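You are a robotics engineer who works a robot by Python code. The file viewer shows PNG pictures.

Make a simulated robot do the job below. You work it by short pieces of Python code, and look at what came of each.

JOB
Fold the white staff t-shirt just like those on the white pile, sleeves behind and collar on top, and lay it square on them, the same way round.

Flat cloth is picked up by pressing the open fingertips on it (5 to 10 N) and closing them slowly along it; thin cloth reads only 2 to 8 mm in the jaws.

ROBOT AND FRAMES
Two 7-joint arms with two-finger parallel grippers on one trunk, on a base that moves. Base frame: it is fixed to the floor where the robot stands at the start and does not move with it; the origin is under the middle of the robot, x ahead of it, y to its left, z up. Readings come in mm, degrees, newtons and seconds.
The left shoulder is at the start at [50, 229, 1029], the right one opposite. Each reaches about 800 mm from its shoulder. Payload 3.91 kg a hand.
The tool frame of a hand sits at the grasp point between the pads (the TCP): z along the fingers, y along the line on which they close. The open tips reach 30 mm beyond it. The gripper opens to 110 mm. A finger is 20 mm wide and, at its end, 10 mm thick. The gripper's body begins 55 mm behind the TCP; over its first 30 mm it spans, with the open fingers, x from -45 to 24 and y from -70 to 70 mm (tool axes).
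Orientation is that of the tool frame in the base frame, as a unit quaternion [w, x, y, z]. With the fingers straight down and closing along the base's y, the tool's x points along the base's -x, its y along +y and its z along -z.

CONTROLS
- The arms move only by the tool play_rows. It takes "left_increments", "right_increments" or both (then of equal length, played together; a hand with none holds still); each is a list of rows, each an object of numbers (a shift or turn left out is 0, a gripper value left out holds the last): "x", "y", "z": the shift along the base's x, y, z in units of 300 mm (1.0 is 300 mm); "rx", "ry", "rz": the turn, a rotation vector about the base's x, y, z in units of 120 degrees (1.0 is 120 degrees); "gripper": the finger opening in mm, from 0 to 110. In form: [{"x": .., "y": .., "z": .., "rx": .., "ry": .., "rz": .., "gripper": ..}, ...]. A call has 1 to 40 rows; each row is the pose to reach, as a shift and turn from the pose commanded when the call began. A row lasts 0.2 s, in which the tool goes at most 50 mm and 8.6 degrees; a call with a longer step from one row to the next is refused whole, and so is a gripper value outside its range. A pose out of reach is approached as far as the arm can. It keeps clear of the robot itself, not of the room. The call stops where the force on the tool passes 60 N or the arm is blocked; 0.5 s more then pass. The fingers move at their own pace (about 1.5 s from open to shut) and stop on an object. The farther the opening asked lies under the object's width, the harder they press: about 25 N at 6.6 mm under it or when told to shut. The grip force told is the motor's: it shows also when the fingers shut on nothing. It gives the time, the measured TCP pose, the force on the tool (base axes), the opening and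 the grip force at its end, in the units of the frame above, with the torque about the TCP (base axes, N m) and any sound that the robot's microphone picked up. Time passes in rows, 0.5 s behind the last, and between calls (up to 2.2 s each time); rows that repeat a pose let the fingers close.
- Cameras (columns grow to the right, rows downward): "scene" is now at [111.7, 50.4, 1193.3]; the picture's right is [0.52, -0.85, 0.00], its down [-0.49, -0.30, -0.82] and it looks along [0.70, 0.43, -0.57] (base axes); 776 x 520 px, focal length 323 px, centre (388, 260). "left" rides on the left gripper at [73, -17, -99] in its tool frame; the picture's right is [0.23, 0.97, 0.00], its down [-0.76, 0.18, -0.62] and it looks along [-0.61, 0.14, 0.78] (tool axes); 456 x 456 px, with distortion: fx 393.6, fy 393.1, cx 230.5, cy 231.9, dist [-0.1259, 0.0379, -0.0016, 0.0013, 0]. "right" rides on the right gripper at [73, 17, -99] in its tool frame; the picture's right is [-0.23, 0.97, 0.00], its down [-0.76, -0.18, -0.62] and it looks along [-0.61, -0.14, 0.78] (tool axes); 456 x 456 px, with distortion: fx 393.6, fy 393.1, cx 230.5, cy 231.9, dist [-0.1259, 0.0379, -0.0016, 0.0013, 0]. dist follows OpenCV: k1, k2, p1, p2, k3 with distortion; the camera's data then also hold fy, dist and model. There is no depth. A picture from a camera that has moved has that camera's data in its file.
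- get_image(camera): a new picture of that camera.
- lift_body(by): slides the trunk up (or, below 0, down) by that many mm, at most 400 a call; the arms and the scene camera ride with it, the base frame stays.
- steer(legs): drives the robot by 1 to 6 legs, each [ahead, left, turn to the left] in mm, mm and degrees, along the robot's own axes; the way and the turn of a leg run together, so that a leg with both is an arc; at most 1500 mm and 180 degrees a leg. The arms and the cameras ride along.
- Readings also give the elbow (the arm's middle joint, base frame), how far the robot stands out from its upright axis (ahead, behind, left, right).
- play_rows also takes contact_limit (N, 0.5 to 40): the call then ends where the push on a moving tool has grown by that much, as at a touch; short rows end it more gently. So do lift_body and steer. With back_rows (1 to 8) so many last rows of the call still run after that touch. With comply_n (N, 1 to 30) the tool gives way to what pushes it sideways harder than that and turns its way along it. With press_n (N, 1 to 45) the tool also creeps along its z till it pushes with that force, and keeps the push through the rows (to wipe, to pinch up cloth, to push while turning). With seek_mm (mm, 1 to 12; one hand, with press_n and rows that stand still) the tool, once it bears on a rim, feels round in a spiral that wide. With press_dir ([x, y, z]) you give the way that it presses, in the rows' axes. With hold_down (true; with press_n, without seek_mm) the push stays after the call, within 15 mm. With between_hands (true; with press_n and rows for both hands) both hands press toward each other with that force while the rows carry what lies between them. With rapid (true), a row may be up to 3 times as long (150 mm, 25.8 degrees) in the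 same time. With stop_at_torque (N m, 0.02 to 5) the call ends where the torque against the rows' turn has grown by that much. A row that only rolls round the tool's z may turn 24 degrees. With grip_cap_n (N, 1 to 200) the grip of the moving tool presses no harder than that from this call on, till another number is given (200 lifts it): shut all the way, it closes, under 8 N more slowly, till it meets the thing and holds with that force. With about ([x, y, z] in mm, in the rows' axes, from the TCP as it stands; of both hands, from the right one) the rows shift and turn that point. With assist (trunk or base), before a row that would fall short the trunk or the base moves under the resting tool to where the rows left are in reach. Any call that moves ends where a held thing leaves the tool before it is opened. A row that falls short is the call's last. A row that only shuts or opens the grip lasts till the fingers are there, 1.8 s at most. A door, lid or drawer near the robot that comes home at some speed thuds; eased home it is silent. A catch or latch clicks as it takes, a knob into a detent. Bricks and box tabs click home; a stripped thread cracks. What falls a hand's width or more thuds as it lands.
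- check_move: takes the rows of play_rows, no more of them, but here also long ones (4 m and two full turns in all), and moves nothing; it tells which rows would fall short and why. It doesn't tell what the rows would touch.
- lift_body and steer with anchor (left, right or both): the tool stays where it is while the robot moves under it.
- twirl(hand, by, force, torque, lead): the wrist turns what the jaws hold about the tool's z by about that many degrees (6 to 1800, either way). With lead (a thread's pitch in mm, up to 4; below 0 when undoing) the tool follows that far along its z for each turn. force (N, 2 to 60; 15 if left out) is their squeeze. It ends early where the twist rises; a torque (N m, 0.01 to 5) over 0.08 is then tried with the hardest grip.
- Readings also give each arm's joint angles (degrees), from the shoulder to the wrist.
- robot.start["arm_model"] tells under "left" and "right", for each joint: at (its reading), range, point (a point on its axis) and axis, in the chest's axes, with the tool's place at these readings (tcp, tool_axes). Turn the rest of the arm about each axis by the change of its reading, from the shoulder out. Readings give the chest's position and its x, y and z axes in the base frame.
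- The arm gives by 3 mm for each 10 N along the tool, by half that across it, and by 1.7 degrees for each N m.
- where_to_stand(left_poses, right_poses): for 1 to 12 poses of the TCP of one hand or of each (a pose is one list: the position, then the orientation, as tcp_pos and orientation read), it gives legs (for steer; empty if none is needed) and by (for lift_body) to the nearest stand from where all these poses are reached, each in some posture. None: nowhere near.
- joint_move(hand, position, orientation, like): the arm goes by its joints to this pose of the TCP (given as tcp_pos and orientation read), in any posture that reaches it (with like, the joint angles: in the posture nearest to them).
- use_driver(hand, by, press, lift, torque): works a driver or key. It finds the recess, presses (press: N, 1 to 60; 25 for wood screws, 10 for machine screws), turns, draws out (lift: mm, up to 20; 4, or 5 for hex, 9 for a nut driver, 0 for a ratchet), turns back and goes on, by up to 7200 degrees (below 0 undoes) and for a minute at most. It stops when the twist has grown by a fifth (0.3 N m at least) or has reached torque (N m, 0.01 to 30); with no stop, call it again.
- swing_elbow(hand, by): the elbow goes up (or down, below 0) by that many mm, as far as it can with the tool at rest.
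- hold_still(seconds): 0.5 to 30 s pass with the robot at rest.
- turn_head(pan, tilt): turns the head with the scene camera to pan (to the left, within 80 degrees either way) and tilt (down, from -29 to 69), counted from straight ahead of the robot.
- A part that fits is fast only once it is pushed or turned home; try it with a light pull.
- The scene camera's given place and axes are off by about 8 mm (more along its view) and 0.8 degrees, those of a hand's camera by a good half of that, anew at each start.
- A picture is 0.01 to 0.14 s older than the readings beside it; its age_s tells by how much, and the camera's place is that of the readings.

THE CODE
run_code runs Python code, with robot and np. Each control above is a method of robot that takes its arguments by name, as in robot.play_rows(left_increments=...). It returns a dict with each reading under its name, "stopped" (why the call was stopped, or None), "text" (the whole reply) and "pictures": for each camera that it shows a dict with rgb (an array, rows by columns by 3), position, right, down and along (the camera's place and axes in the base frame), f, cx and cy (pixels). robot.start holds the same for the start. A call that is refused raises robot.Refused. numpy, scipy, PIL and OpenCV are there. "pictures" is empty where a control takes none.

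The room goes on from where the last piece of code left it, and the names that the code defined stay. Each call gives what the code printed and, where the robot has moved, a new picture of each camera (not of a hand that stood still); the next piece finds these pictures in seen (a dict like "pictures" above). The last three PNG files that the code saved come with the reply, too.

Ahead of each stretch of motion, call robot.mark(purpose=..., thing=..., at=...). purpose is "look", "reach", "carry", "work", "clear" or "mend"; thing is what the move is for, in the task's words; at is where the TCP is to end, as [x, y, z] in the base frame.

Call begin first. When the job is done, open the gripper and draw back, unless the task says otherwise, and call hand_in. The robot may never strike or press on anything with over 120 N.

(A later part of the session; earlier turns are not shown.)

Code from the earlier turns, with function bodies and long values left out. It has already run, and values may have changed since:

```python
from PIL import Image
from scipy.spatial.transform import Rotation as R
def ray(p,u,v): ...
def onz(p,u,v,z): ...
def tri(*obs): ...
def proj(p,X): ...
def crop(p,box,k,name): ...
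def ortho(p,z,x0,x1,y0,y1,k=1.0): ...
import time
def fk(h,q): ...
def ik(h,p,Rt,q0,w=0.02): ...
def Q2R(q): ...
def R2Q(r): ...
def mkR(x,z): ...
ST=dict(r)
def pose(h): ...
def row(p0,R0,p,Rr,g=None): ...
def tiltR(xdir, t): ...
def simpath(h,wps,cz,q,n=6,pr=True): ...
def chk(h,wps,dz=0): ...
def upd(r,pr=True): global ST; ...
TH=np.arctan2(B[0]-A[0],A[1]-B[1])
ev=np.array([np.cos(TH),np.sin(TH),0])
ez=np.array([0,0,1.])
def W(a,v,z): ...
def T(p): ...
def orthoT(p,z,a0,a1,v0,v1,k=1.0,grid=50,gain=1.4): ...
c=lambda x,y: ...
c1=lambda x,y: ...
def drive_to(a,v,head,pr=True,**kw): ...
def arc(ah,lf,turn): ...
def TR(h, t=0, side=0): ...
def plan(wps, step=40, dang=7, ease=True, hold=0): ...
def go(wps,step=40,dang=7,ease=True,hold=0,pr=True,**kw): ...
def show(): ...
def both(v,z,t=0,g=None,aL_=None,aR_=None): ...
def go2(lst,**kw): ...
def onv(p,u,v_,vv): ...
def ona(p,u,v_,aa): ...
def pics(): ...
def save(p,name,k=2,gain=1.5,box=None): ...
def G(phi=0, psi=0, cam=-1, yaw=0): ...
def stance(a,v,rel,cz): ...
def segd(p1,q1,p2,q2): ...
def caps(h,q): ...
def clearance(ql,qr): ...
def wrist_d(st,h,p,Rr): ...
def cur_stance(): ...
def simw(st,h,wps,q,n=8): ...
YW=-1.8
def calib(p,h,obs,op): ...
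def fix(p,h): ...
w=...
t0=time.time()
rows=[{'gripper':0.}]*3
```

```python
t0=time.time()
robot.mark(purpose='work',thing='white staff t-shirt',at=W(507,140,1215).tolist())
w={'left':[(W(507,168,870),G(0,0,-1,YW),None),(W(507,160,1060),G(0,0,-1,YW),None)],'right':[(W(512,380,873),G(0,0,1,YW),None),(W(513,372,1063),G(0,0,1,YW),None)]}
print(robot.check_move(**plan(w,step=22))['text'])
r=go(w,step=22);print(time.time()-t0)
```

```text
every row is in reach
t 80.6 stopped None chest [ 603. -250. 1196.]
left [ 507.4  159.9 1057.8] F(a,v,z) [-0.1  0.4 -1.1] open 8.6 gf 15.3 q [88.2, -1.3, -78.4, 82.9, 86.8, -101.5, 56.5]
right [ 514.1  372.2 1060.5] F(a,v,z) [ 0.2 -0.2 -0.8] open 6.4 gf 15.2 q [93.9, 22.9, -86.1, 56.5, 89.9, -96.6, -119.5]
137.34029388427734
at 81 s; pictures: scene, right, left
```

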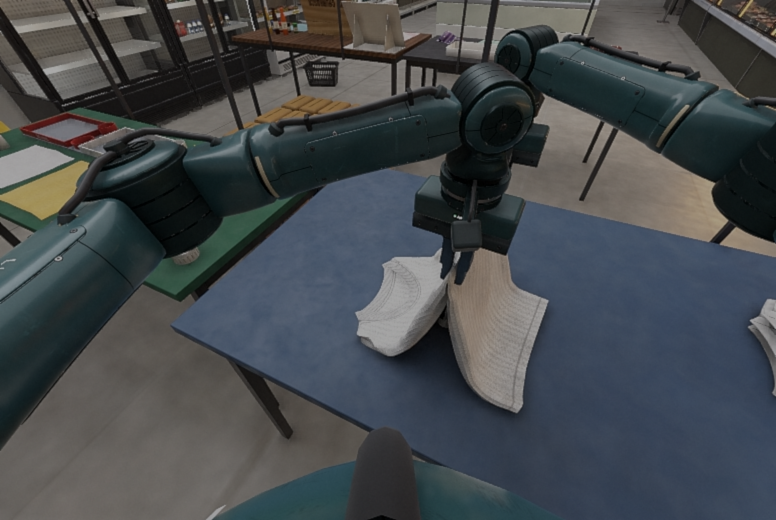

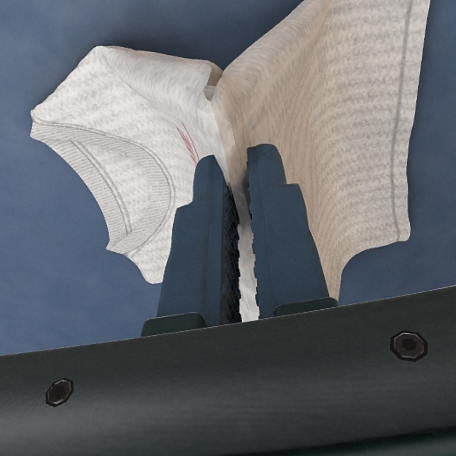

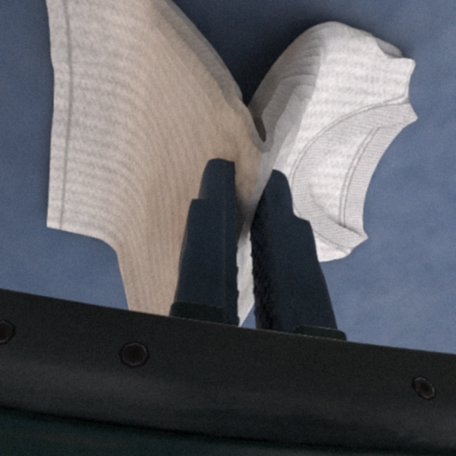

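```python
t0=time.time()
robot.mark(purpose='carry',thing='white staff t-shirt',at=W(480,150,1265).tolist())
upd(robot.lift_body(by=82),False);show()
HD=106.5
def pair(c_,yaw,psi,hd=None):
    # c_: middle between the hands (base frame); yaw: turn of the pair from the table's axes; psi: fingers lean toward the collar side
    hd=HD if hd is None else hd
    Rz=R.from_rotvec(ez*np.radians(yaw));d=Rz.apply(ev)
    return (c_-d*hd-ez*1.3,G(0,psi,-1,yaw)),(c_+d*hd+ez*1.3,G(0,psi,1,yaw))
def pw(lst,g=None):
    b=[pair(*x) for x in lst];return {'left':[(*x[0],g) for x in b],'right':[(*x[1],g) for x in b]}
cc,Rb=cur_stance();rel=ST['robot x, y, heading'][2]-np.degrees(TH)
def RB(x,y,z):
    bx,by,hd_=ST['robot x, y, heading'];t=np.radians(hd_);return np.array([bx+x*np.cos(t)-y*np.sin(t),by+x*np.sin(t)+y*np.cos(t),z])
c0=W(510.5,262,1215);c1=RB(520,0,1265);y1=rel-90
lst=[(c0,YW,0)]+[(c0+(c1-c0)*u,YW+(y1-YW)*u,20*u) for u in (.2,.4,.6,.8,1)]
w=pw(lst);pl=plan(w,step=22,dang=4.5)
print(len(pl['left_increments']),robot.check_move(**pl)['text'])
# also test the later lay-down in the robot's frame
for D in (290,320):
    l2=lst+[(RB(385+D,0,1225),y1,30),(RB(200+D,0,1050),y1,35),(RB(35+D,0,890),y1,45),(RB(-10+D,0,905),y1,42)]
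    w2=pw(l2);print(D,robot.check_move(**{h+'_increments':[row(*pose(h),p,rr) for p,rr,g in w2[h]] for h in w2})['text'])
print(time.time()-t0)
```

```text
t 82.7 stopped None chest [ 603. -250. 1277.]
left [ 507.3  160.3 1138.7] F(a,v,z) [-0.6  0.2 -1. ] open 8.6 gf 14.6 q [88.2, -1.2, -78.5, 82.9, 86.8, -101.4, 56.5]
right [ 514.   372.6 1140.2] F(a,v,z) [ 0.1 -0.3 -0.7] open 6.4 gf 15.0 q [93.9, 23.0, -86.4, 56.5, 90.1, -96.4, -119.5]
20 every row is in reach
290 every row is in reach
320 every row is in reach
79.18911719322205
at 83 s; pictures: scene, right, left
```

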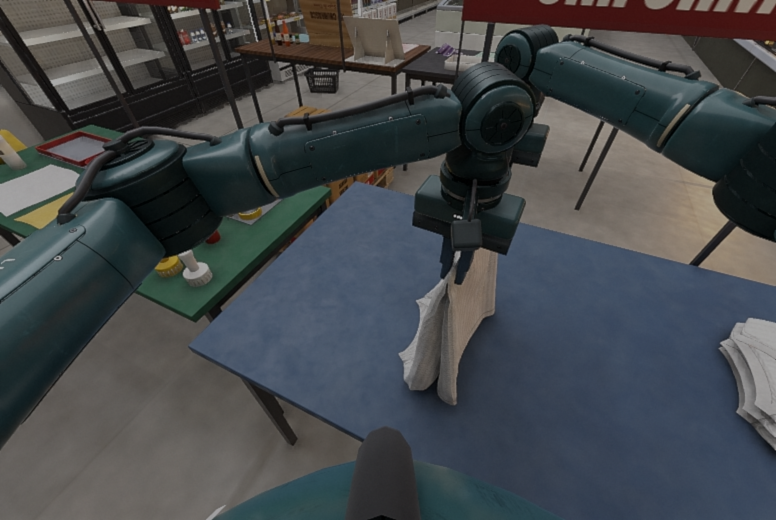

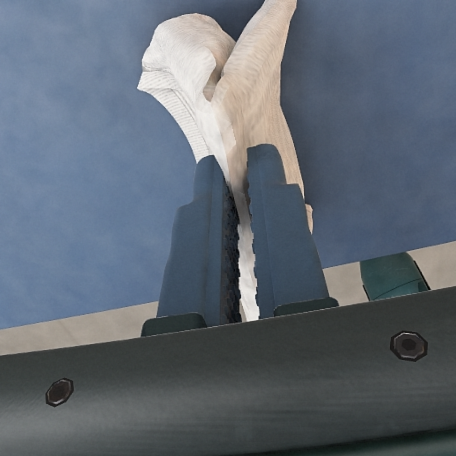

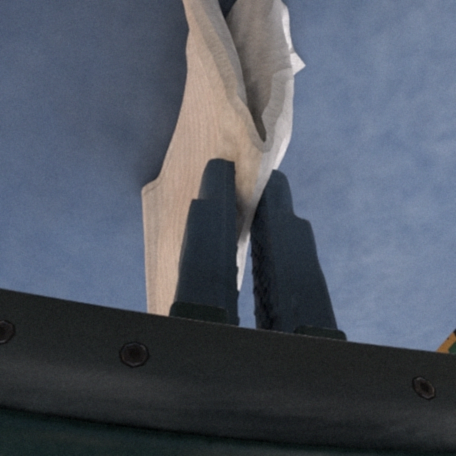

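```python
t0=time.time()
robot.mark(purpose='carry',thing='white staff t-shirt',at=w['left'][-1][0].tolist())
r=go(w,step=22,dang=4.5)
P16=pics()
save(P16['scene'],'c.png',k=4,box=(240,120,540,380),gain=1.6)
robot.mark(purpose='look',thing='way to the white pile',at=ST['left_tcp_pos'])
upd(robot.turn_head(pan=-80,tilt=50),False);print(time.time()-t0)
```

```text
t 87.9 stopped None chest [ 603. -250. 1278.]
left [ 284.6  176.8 1264.7] F(a,v,z) [ 0.5  0.2 -0.8] open 8.3 gf 13.8 q [107.1, 29.1, -83.2, 91.3, 87.7, -95.2, -27.8]
right [ 477.   266.1 1267.3] F(a,v,z) [-0.5 -0.6 -0.3] open 6.4 gf 14.6 q [105.9, 28.3, -81.1, 91.0, 86.5, -97.1, -27.5]
t None
231.09924840927124
at 91 s; pictures: scene, right, left, c.png
```

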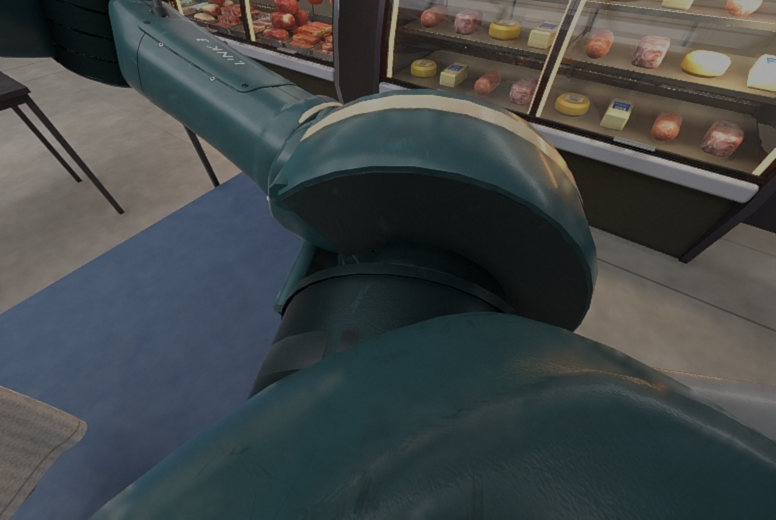

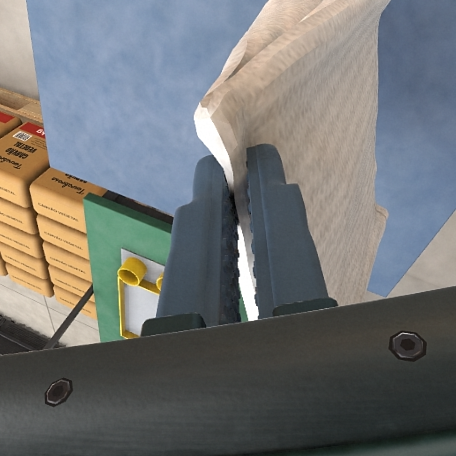

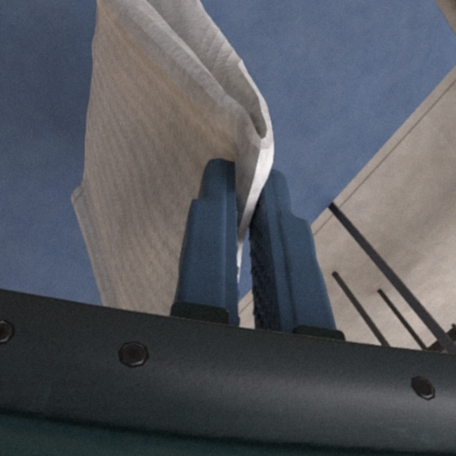

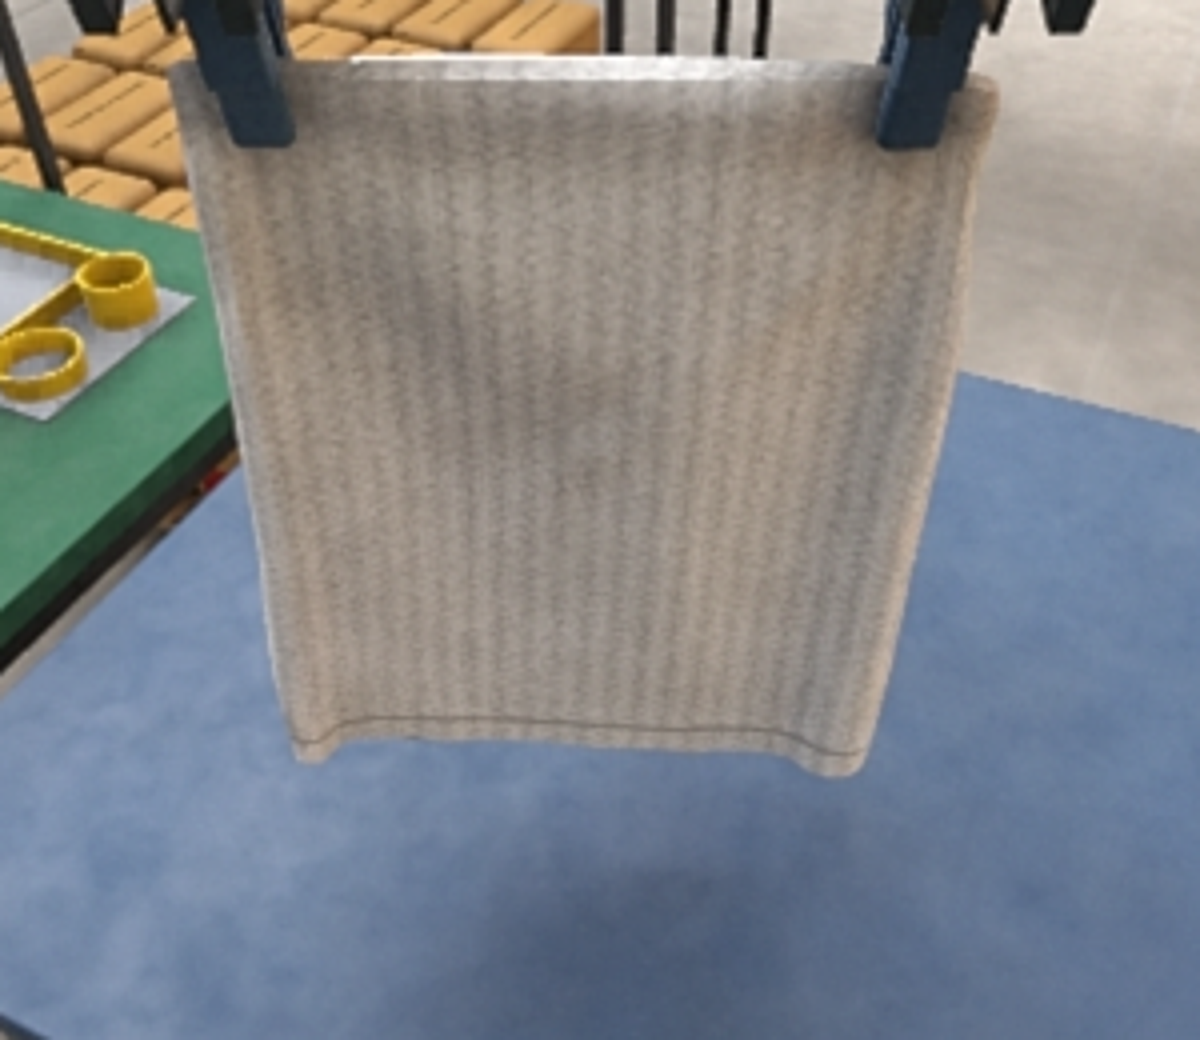

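```python
t0=time.time()
def legs_through(pts):
    x,y,hd=ST['robot x, y, heading'];out=[]
    for a,v,rel_ in pts:
        P_=W(a,v,0);d=P_[:2]-[x,y];t=np.radians(hd);h2=np.degrees(TH)+rel_
        out.append(arc(d@[np.cos(t),np.sin(t)],d@[-np.sin(t),np.cos(t)],h2-hd));x,y,hd=P_[0],P_[1],h2
    return out
lg=legs_through([(1575,-290,25),(1760,0,90),(1750,415,90)]);print(np.round(lg))
robot.mark(purpose='carry',thing='white staff t-shirt',at=W(1230,308,1265).tolist())
upd(robot.steer(legs=lg),False);show();print(ST['robot x, y, heading'])
upd(robot.turn_head(pan=0,tilt=50),False);print(time.time()-t0)
```

```text
[[-448. -866.    0.]
 [  -0. -363.   65.]
 [  10. -415.    0.]]
t 106.1 stopped None chest [1744.  401. 1278.]
left [1222.5  297.  1264.5] F(a,v,z) [ 0.1  0.3 -0.8] open 8.0 gf 13.9 q [107.1, 29.1, -83.2, 91.5, 87.7, -95.3, -27.8]
right [1224.4  509.6 1267.3] F(a,v,z) [ 0.6 -0.8 -0.6] open 6.4 gf 14.5 q [105.9, 28.4, -81.0, 91.0, 86.5, -97.2, -27.4]
[1205.1, -752.9, 109.1]
575.6593964099884
at 108 s; pictures: scene, right, left
```

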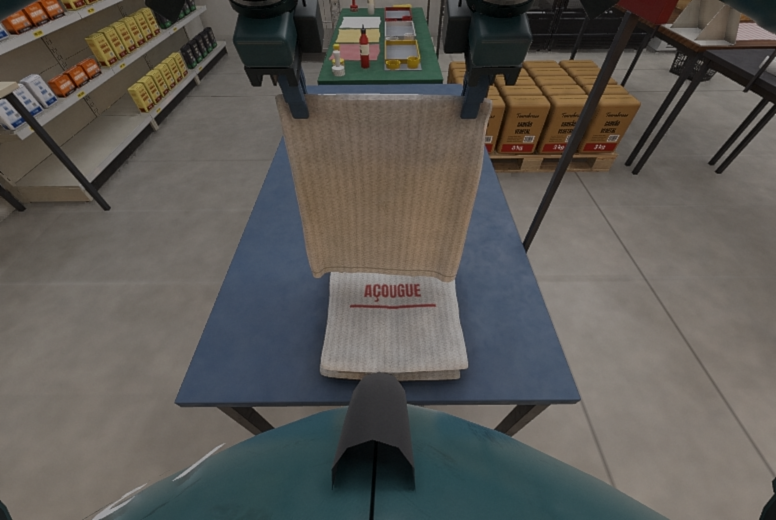

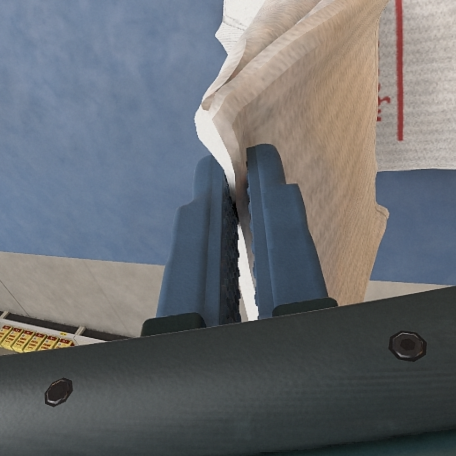

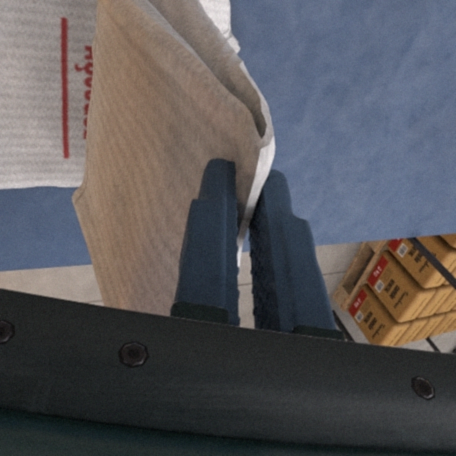

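```python
S17=seen['scene'];L17=fix(seen['left'],'left');R17=fix(seen['right'],'right')
for o in ([(S17,350.5,306),(L17,63,17),(R17,400,141)],[(L17,63,17),(R17,400,141)],[(S17,435.5,305),(L17,66,158)],[(S17,350.5,306),(seen['left'],63,17),(seen['right'],400,141)]):
    X,e=tri(*o);print(T(X).round(1),e)
for h in ('left','right'):
    p,rr=pose(h);print(h,proj(S17,p+rr.apply([0,(1 if h=='right' else -1)*10,30])).round(1),proj(S17,p+rr.apply([0,0,30])).round(1))
Image.fromarray(np.hstack([orthoT(p_,855,1100,1480,220,620,1.5,grid=20,gain=g_) for p_,g_ in ((S17,1.3),(L17,1.1),(R17,1.1))])).save('o0.png')
save(S17,'c.png',k=4,box=(240,70,540,410),gain=1.4)
print(T(onz(S17,175,403,800)).round(),T(onz(S17,580,400,800)).round(),T(S17['position']))
```

```text
[1272.3  321.4  857.4] [9.3, 8.4, 16.0]
[1269.5  319.8  872.1] [10.9, 10.9]
[1280.   499.8  856.7] [1.1, 1.1]
[1271.6  327.   859.8] [9.1, 7.4, 8.0]
left [[302.4 106.2]] [[303.1 100.1]]
right [[472.1 103.9]] [[471.4  97.8]]
[1449.   14.  800.] [1449.  755.  800.] [1631.02687108  401.4092201  1418.9       ]
at 108 s; pictures: o0.png, c.png
```

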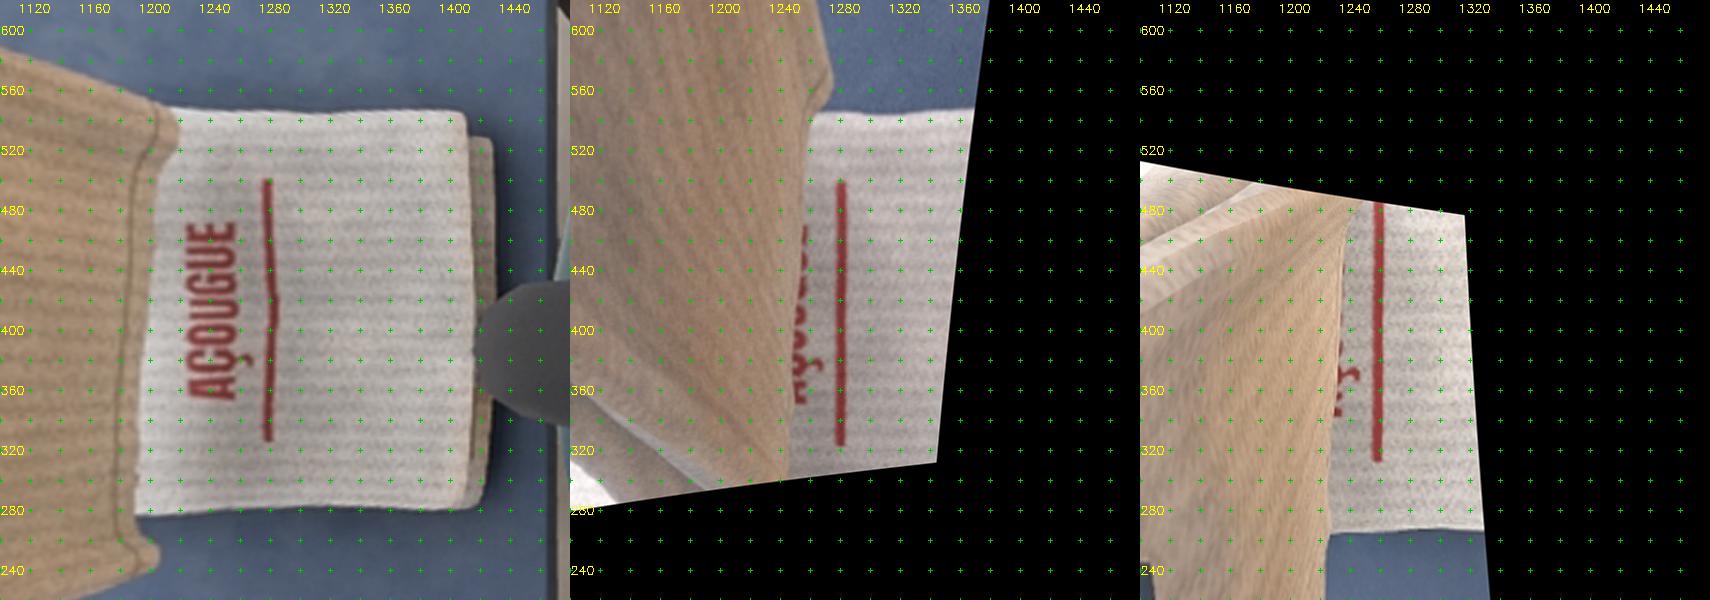

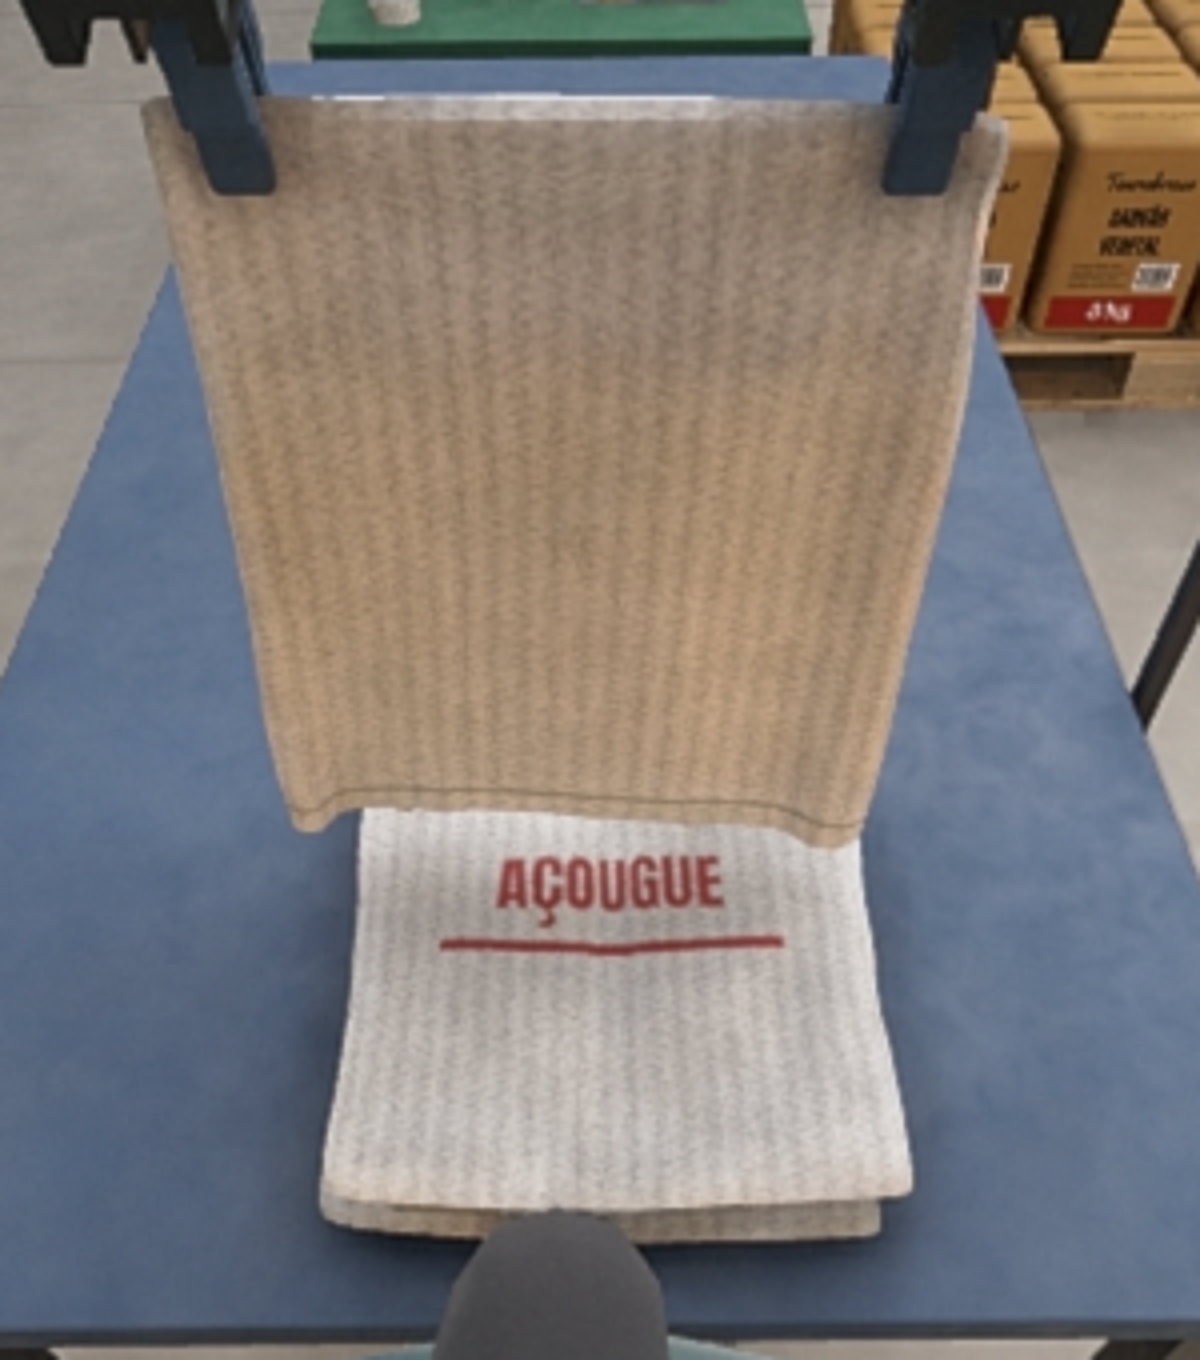

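```python
t0=time.time()
print('neck tip',onv(L17,238,48,327),'hem far corner L',onv(L17,73,195,540),'hem near corner R',onv(R17,388,212,262))
VC=415
w=pw([(W(1120,410,1262),0,26),(W(1040,VC,1252),0,30)]);pl=plan(w,step=20)
print(robot.check_move(**pl)['text'])
robot.mark(purpose='carry',thing='white staff t-shirt',at=w['left'][-1][0].tolist())
r=go(w,step=20);print(time.time()-t0)
```

```text
neck tip [1080.  327.  881.] hem far corner L [1273.  540.  884.] hem near corner R [1247.  262.  945.]
every row is in reach
t 111.1 stopped None chest [1744.  401. 1278.]
left [1040.1  308.9 1250.7] F(a,v,z) [ 0.3  0.6 -0.9] open 8.0 gf 13.1 q [102.4, 5.4, -85.6, 37.4, 77.2, -77.9, -56.8]
right [1040.5  521.2 1252.9] F(a,v,z) [ 0.7 -1.3 -0.2] open 6.4 gf 15.0 q [101.3, 8.0, -82.1, 39.1, 74.5, -79.1, -59.1]
56.118526458740234
at 111 s; pictures: scene, right, left
```

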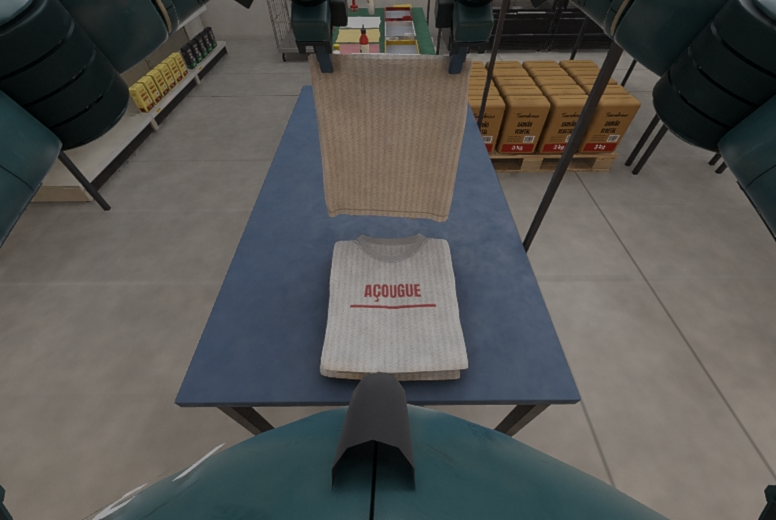

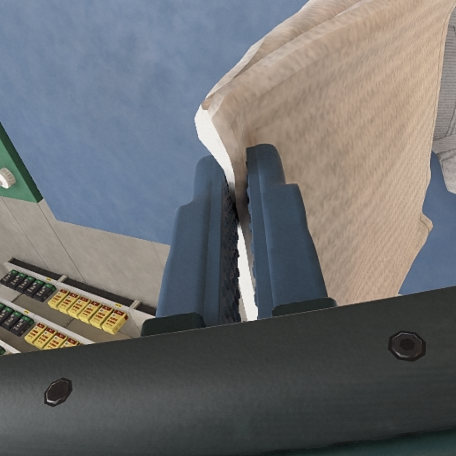

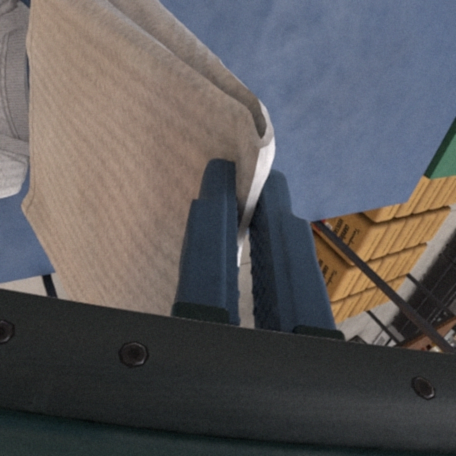

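```python
P18=pics();S18=P18['scene'];L18=fix(P18['left'],'left');R18=fix(P18['right'],'right')
def sfix(p): q=dict(p);q['position']=np.array(p['position'])+ez*14+ev*2;return q
Image.fromarray(orthoT(sfix(S18),855,960,1480,230,600,2.5,grid=20,gain=1.3)).save('o0.png')
save(S18,'c.png',k=4,box=(270,30,510,300),gain=1.4)
Image.fromarray(np.hstack([P18['left']['rgb'],P18['right']['rgb']])).resize((1824,912),Image.BICUBIC).save('l.png')
for o in ([(sfix(S18),330,216),(R18,432,226)],[(sfix(S18),446,221),(L18,22,206)]):
    X,e=tri(*o);print(T(X).round(),e)
```

```text
t None
[1067.  268.  929.] [6.7, 6.7]
[1087.  535.  917.] [7.8, 7.8]
at 113 s; pictures: o0.png, c.png, l.png
```

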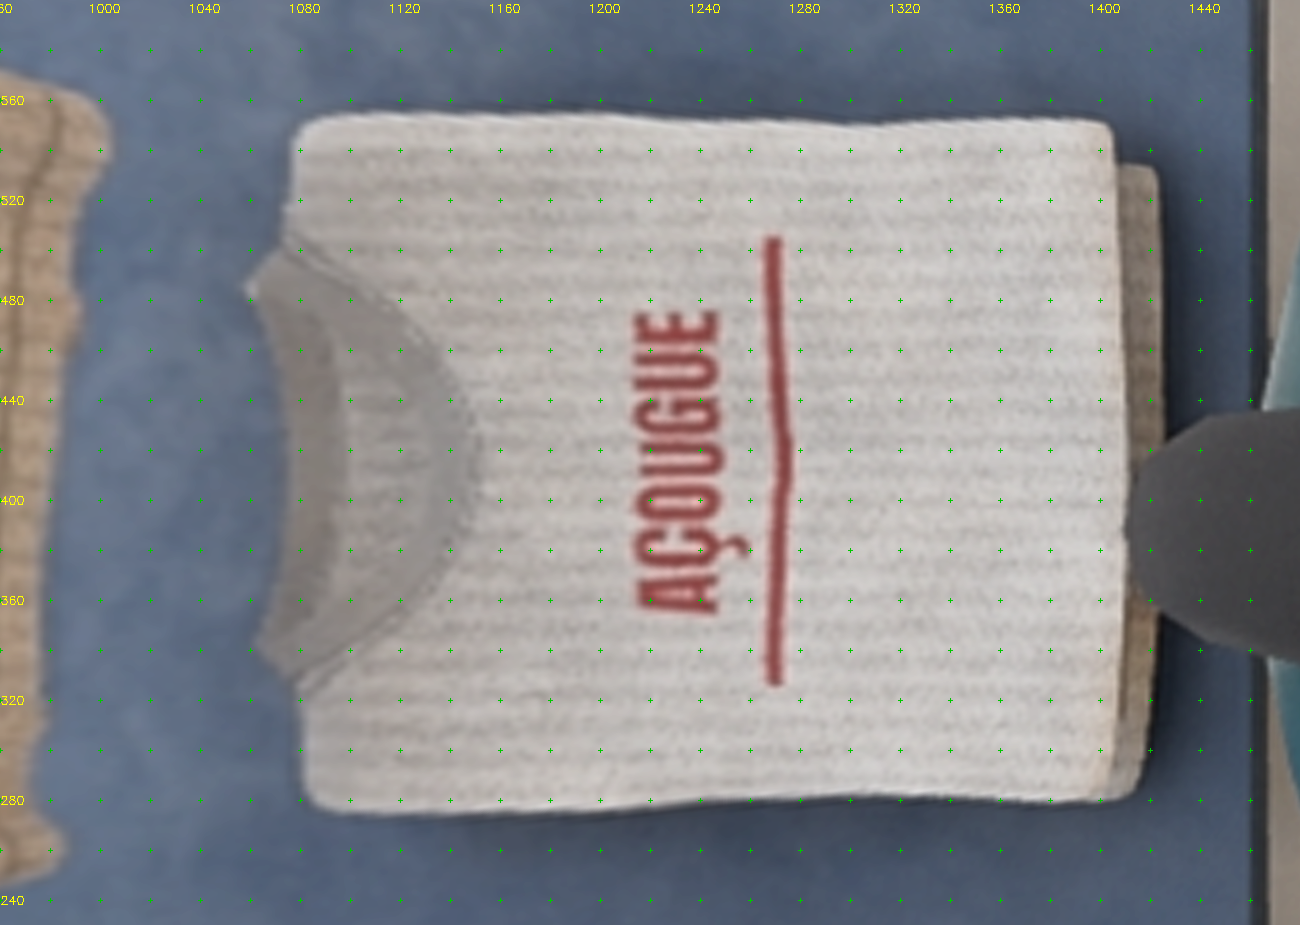

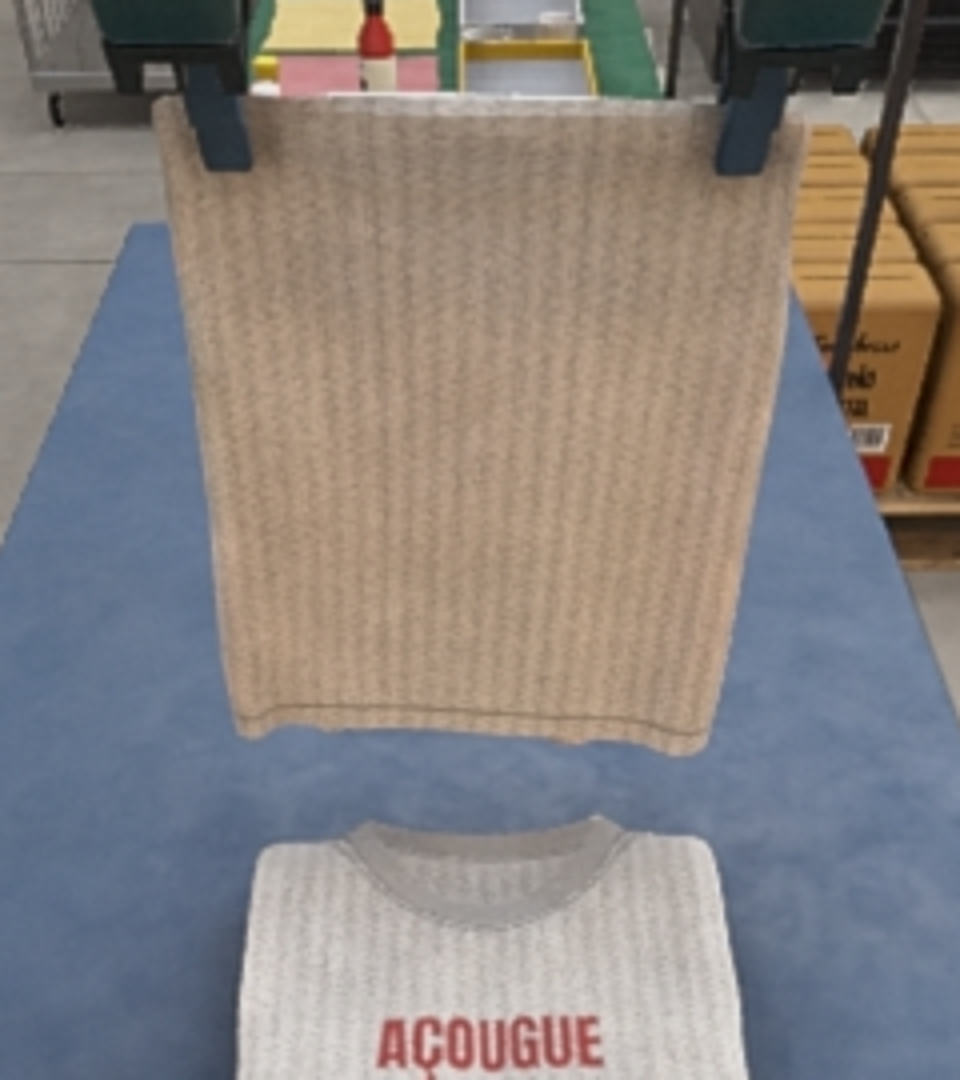

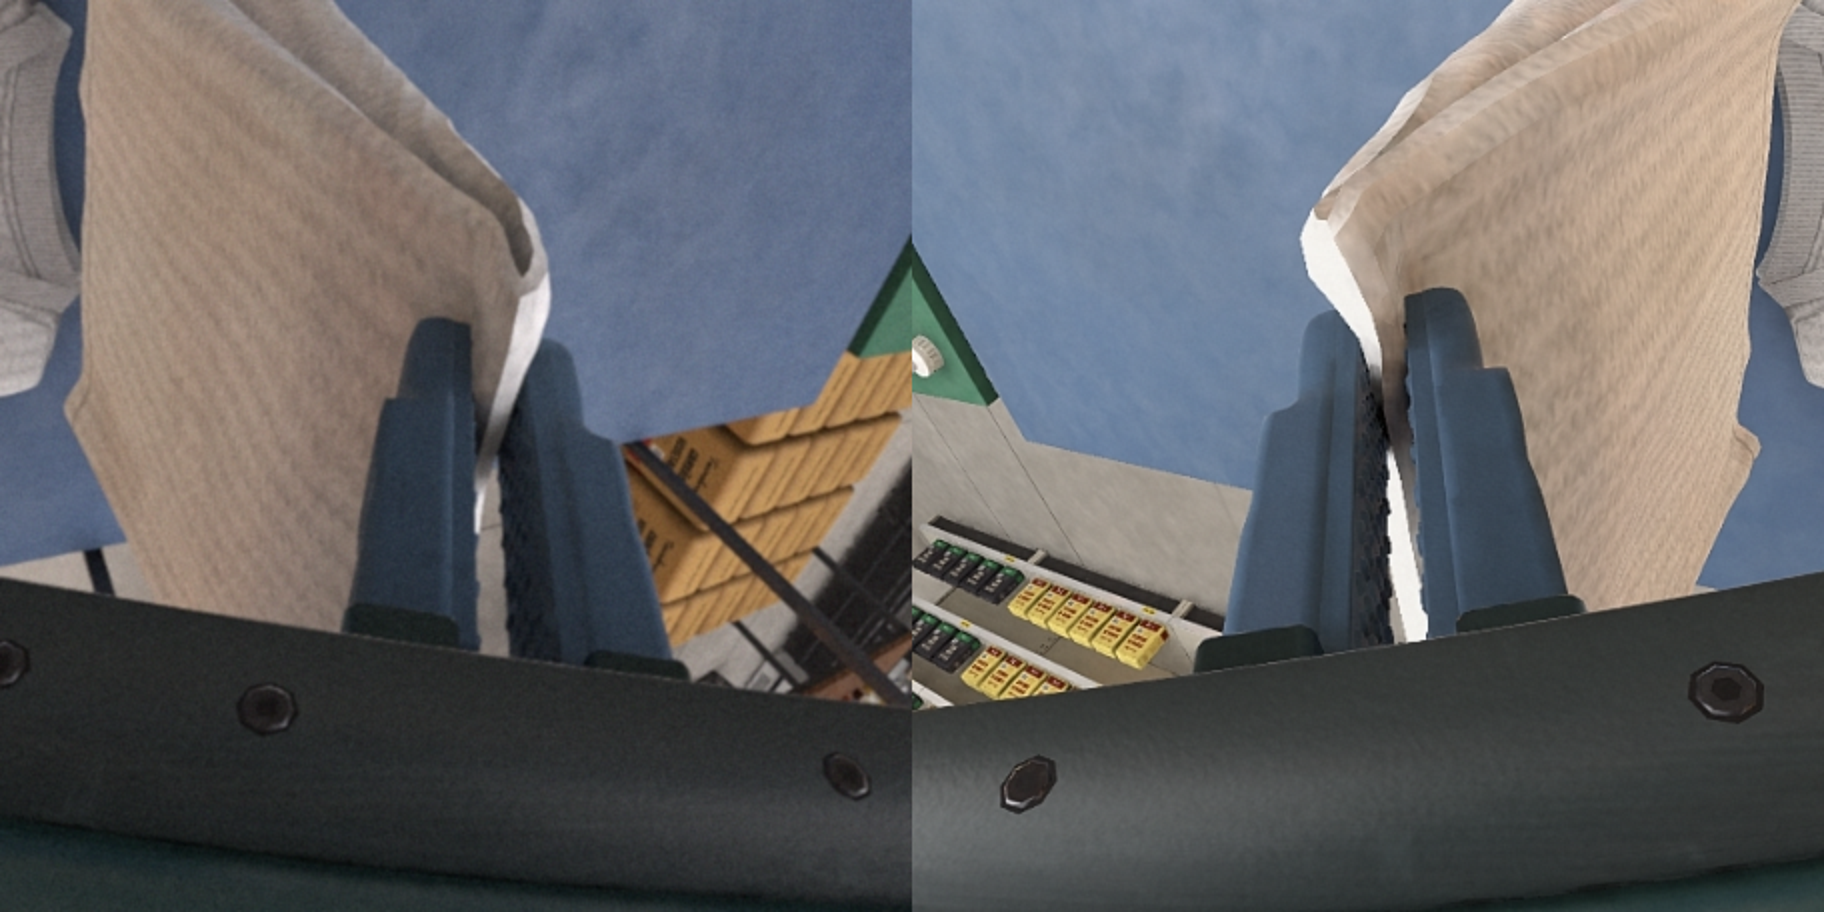

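```python
t0=time.time()
w=pw([(W(1044,421,1205),0,30),(W(1056,421,1178),0,30),(W(1100,421,1159),0,31),(W(1160,420,1123),0,32),(W(1235,419,1058),0,35)]);pl=plan(w,step=18)
print(robot.check_move(**pl)['text'])
robot.mark(purpose='carry',thing='white staff t-shirt',at=w['left'][-1][0].tolist())
r=go(w,step=18);print(time.time()-t0)
```

```text
every row is in reach
t 117.1 stopped None chest [1744.  401. 1278.]
left [1235.2  311.9 1057.2] F(a,v,z) [-0.2  0.1 -0.3] open 8.0 gf 13.1 q [88.3, 32.0, -100.3, 110.4, 49.1, -76.0, -3.2]
right [1235.3  526.  1060.3] F(a,v,z) [ 0.7 -1.1 -0.1] open 6.4 gf 14.3 q [85.4, 38.2, -96.5, 112.6, 48.2, -75.3, -8.4]
92.0810923576355
at 117 s; pictures: scene, right, left
```

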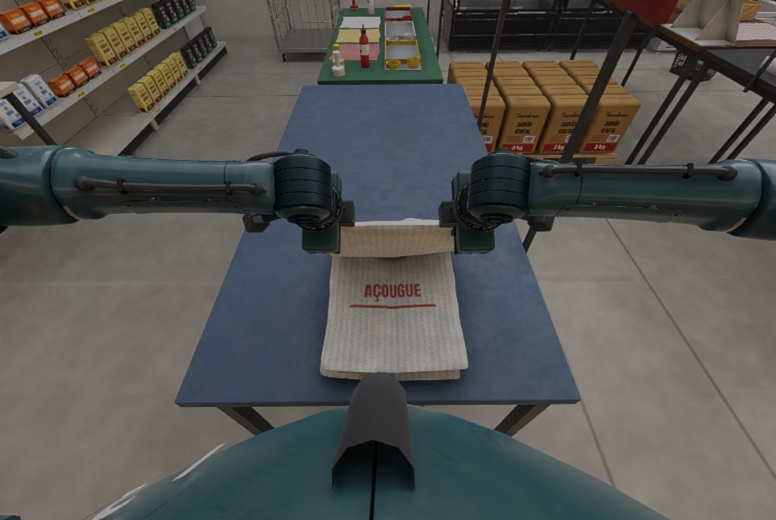

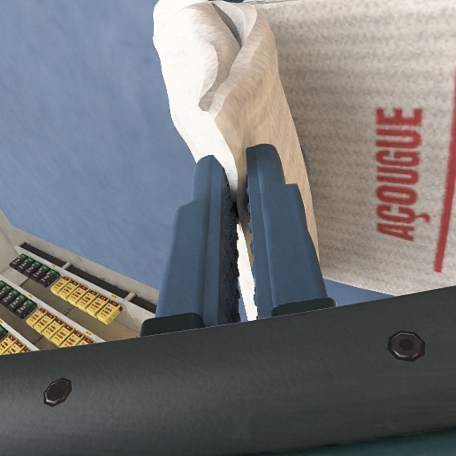

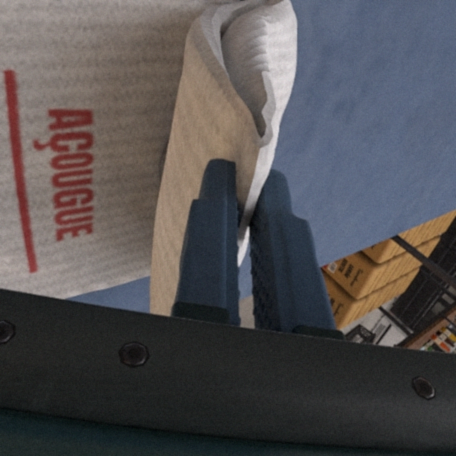

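```python
S19=seen['scene'];L19=fix(seen['left'],'left');R19=fix(seen['right'],'right')
save(S19,'c.png',k=6,box=(290,180,500,320),gain=1.4)
save(L19,'l.png',k=4,box=(120,0,340,220),gain=1.2);save(R19,'r.png',k=4,box=(120,0,340,220),gain=1.0)
for uv in [(297,10),(270,5),(215,3),(200,15),(222,50),(262,145),(285,80)]: print('L',uv,onv(L19,*uv,285))
for uv in [(155,10),(185,5),(245,3),(262,10),(240,45),(203,108),(165,90)]: print('R',uv,onv(R19,*uv,550))
```

```text
L (297, 10) [922. 285. 726.]
L (270, 5) [965. 285. 723.]
L (215, 3) [1076.  285.  775.]
L (200, 15) [1136.  285.  849.]
L (222, 50) [1178.  285.  946.]
L (262, 145) [1230.  285. 1049.]
L (285, 80) [1171.  285.  992.]
R (155, 10) [934. 550. 792.]
R (185, 5) [986. 550. 797.]
R (245, 3) [1093.  550.  840.]
R (262, 10) [1133.  550.  876.]
R (240, 45) [1170.  550.  957.]
R (203, 108) [1205.  550. 1031.]
R (165, 90) [1169.  550. 1015.]
at 117 s; pictures: c.png, l.png, r.png
```

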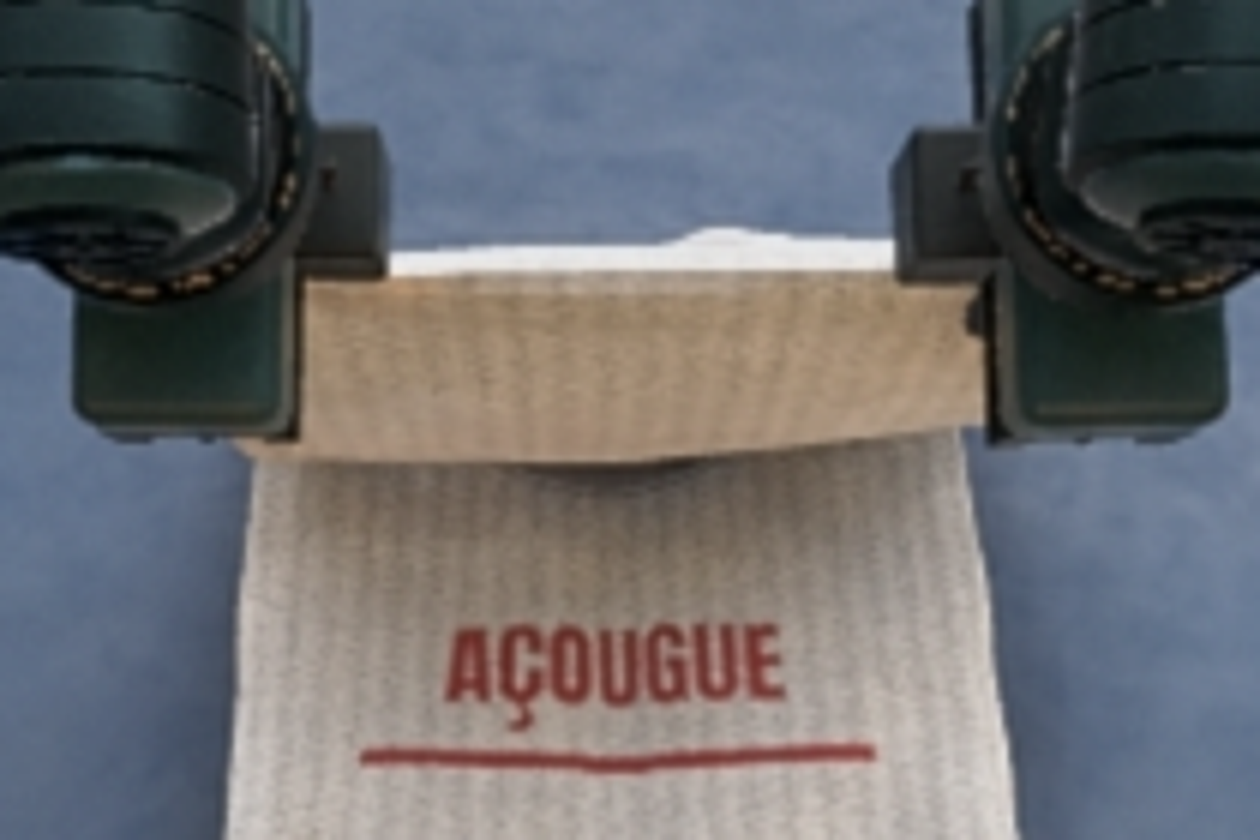

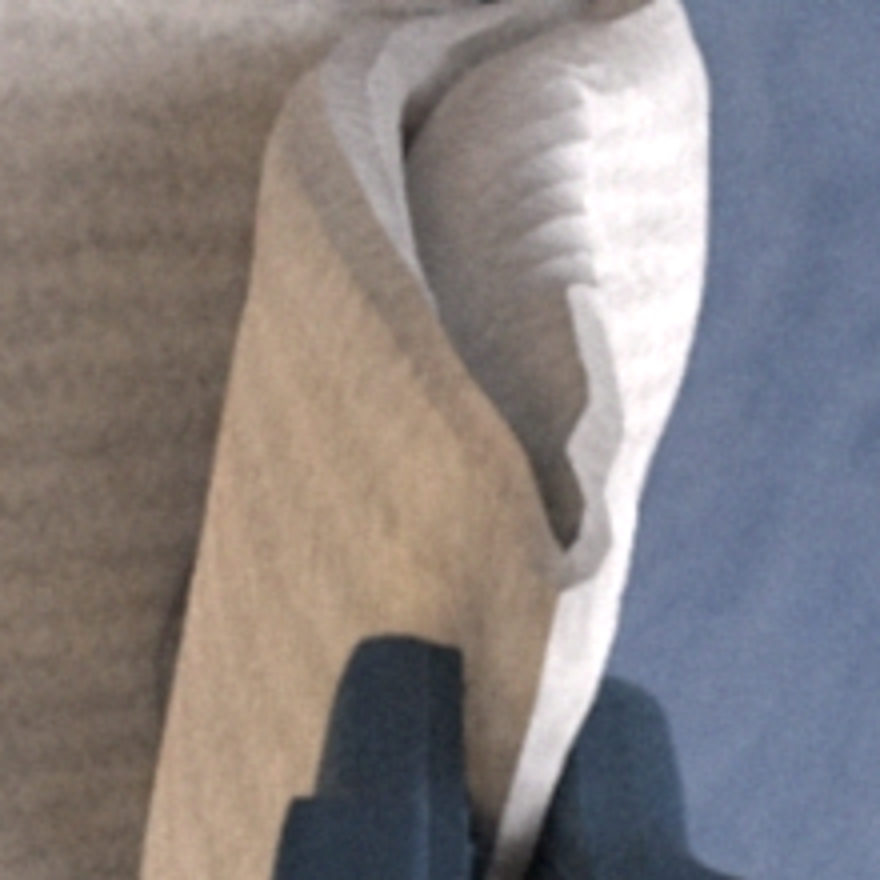

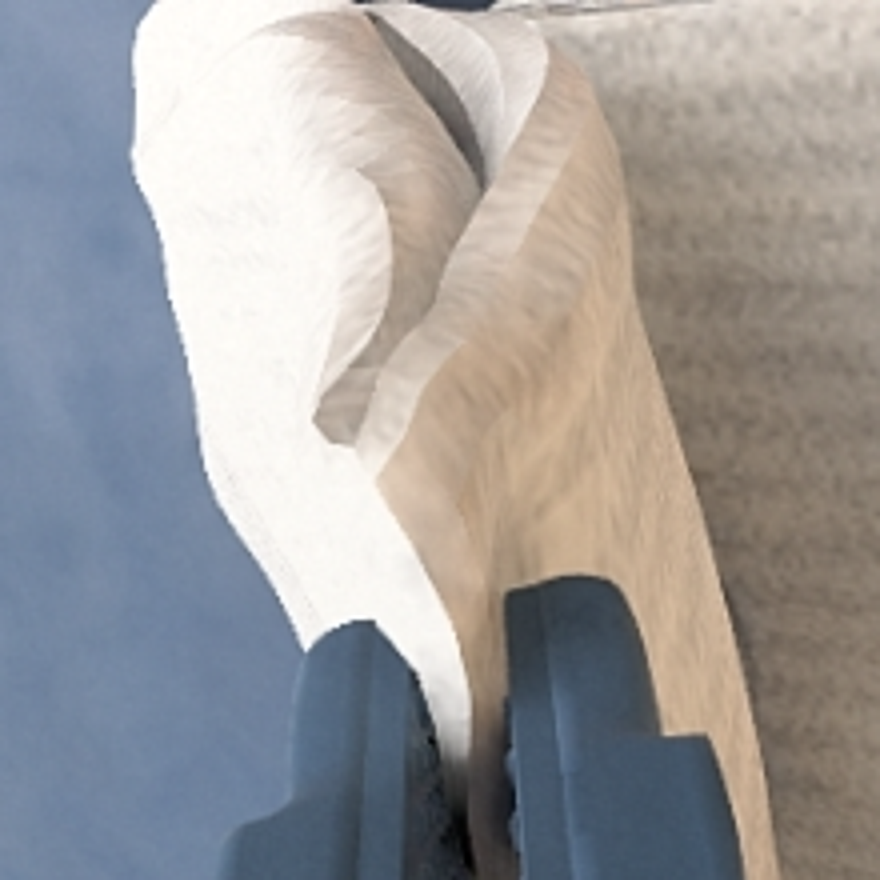

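```python
t0=time.time()
w=pw([(W(1315,418,975),0,40),(W(1378,417,918),0,45)]);pl=plan(w,step=16)
print(robot.check_move(**pl)['text'])
robot.mark(purpose='carry',thing='white staff t-shirt',at=w['left'][-1][0].tolist())
r=go(w,step=16);print(time.time()-t0)
S20=robot.get_image(camera='scene')['pictures']['scene']
Image.fromarray(orthoT(sfix(S20),872,960,1480,230,600,2.5,grid=20,gain=1.3)).save('o0.png')
```

```text
every row is in reach
t 121.1 stopped None chest [1744.  401. 1278.]
left [1377.7  310.7  916.8] F(a,v,z) [-0.3 -0.3 -0.2] open 8.0 gf 13.7 q [65.5, 29.4, -118.1, 124.0, 5.3, -89.3, 24.6]
right [1377.5  523.6  919.1] F(a,v,z) [ 0.6 -0.7  0.4] open 6.4 gf 14.7 q [61.5, 37.5, -114.0, 126.6, 1.0, -86.1, 18.7]
100.3651225566864
at 121 s; pictures: scene, right, left, o0.png
```

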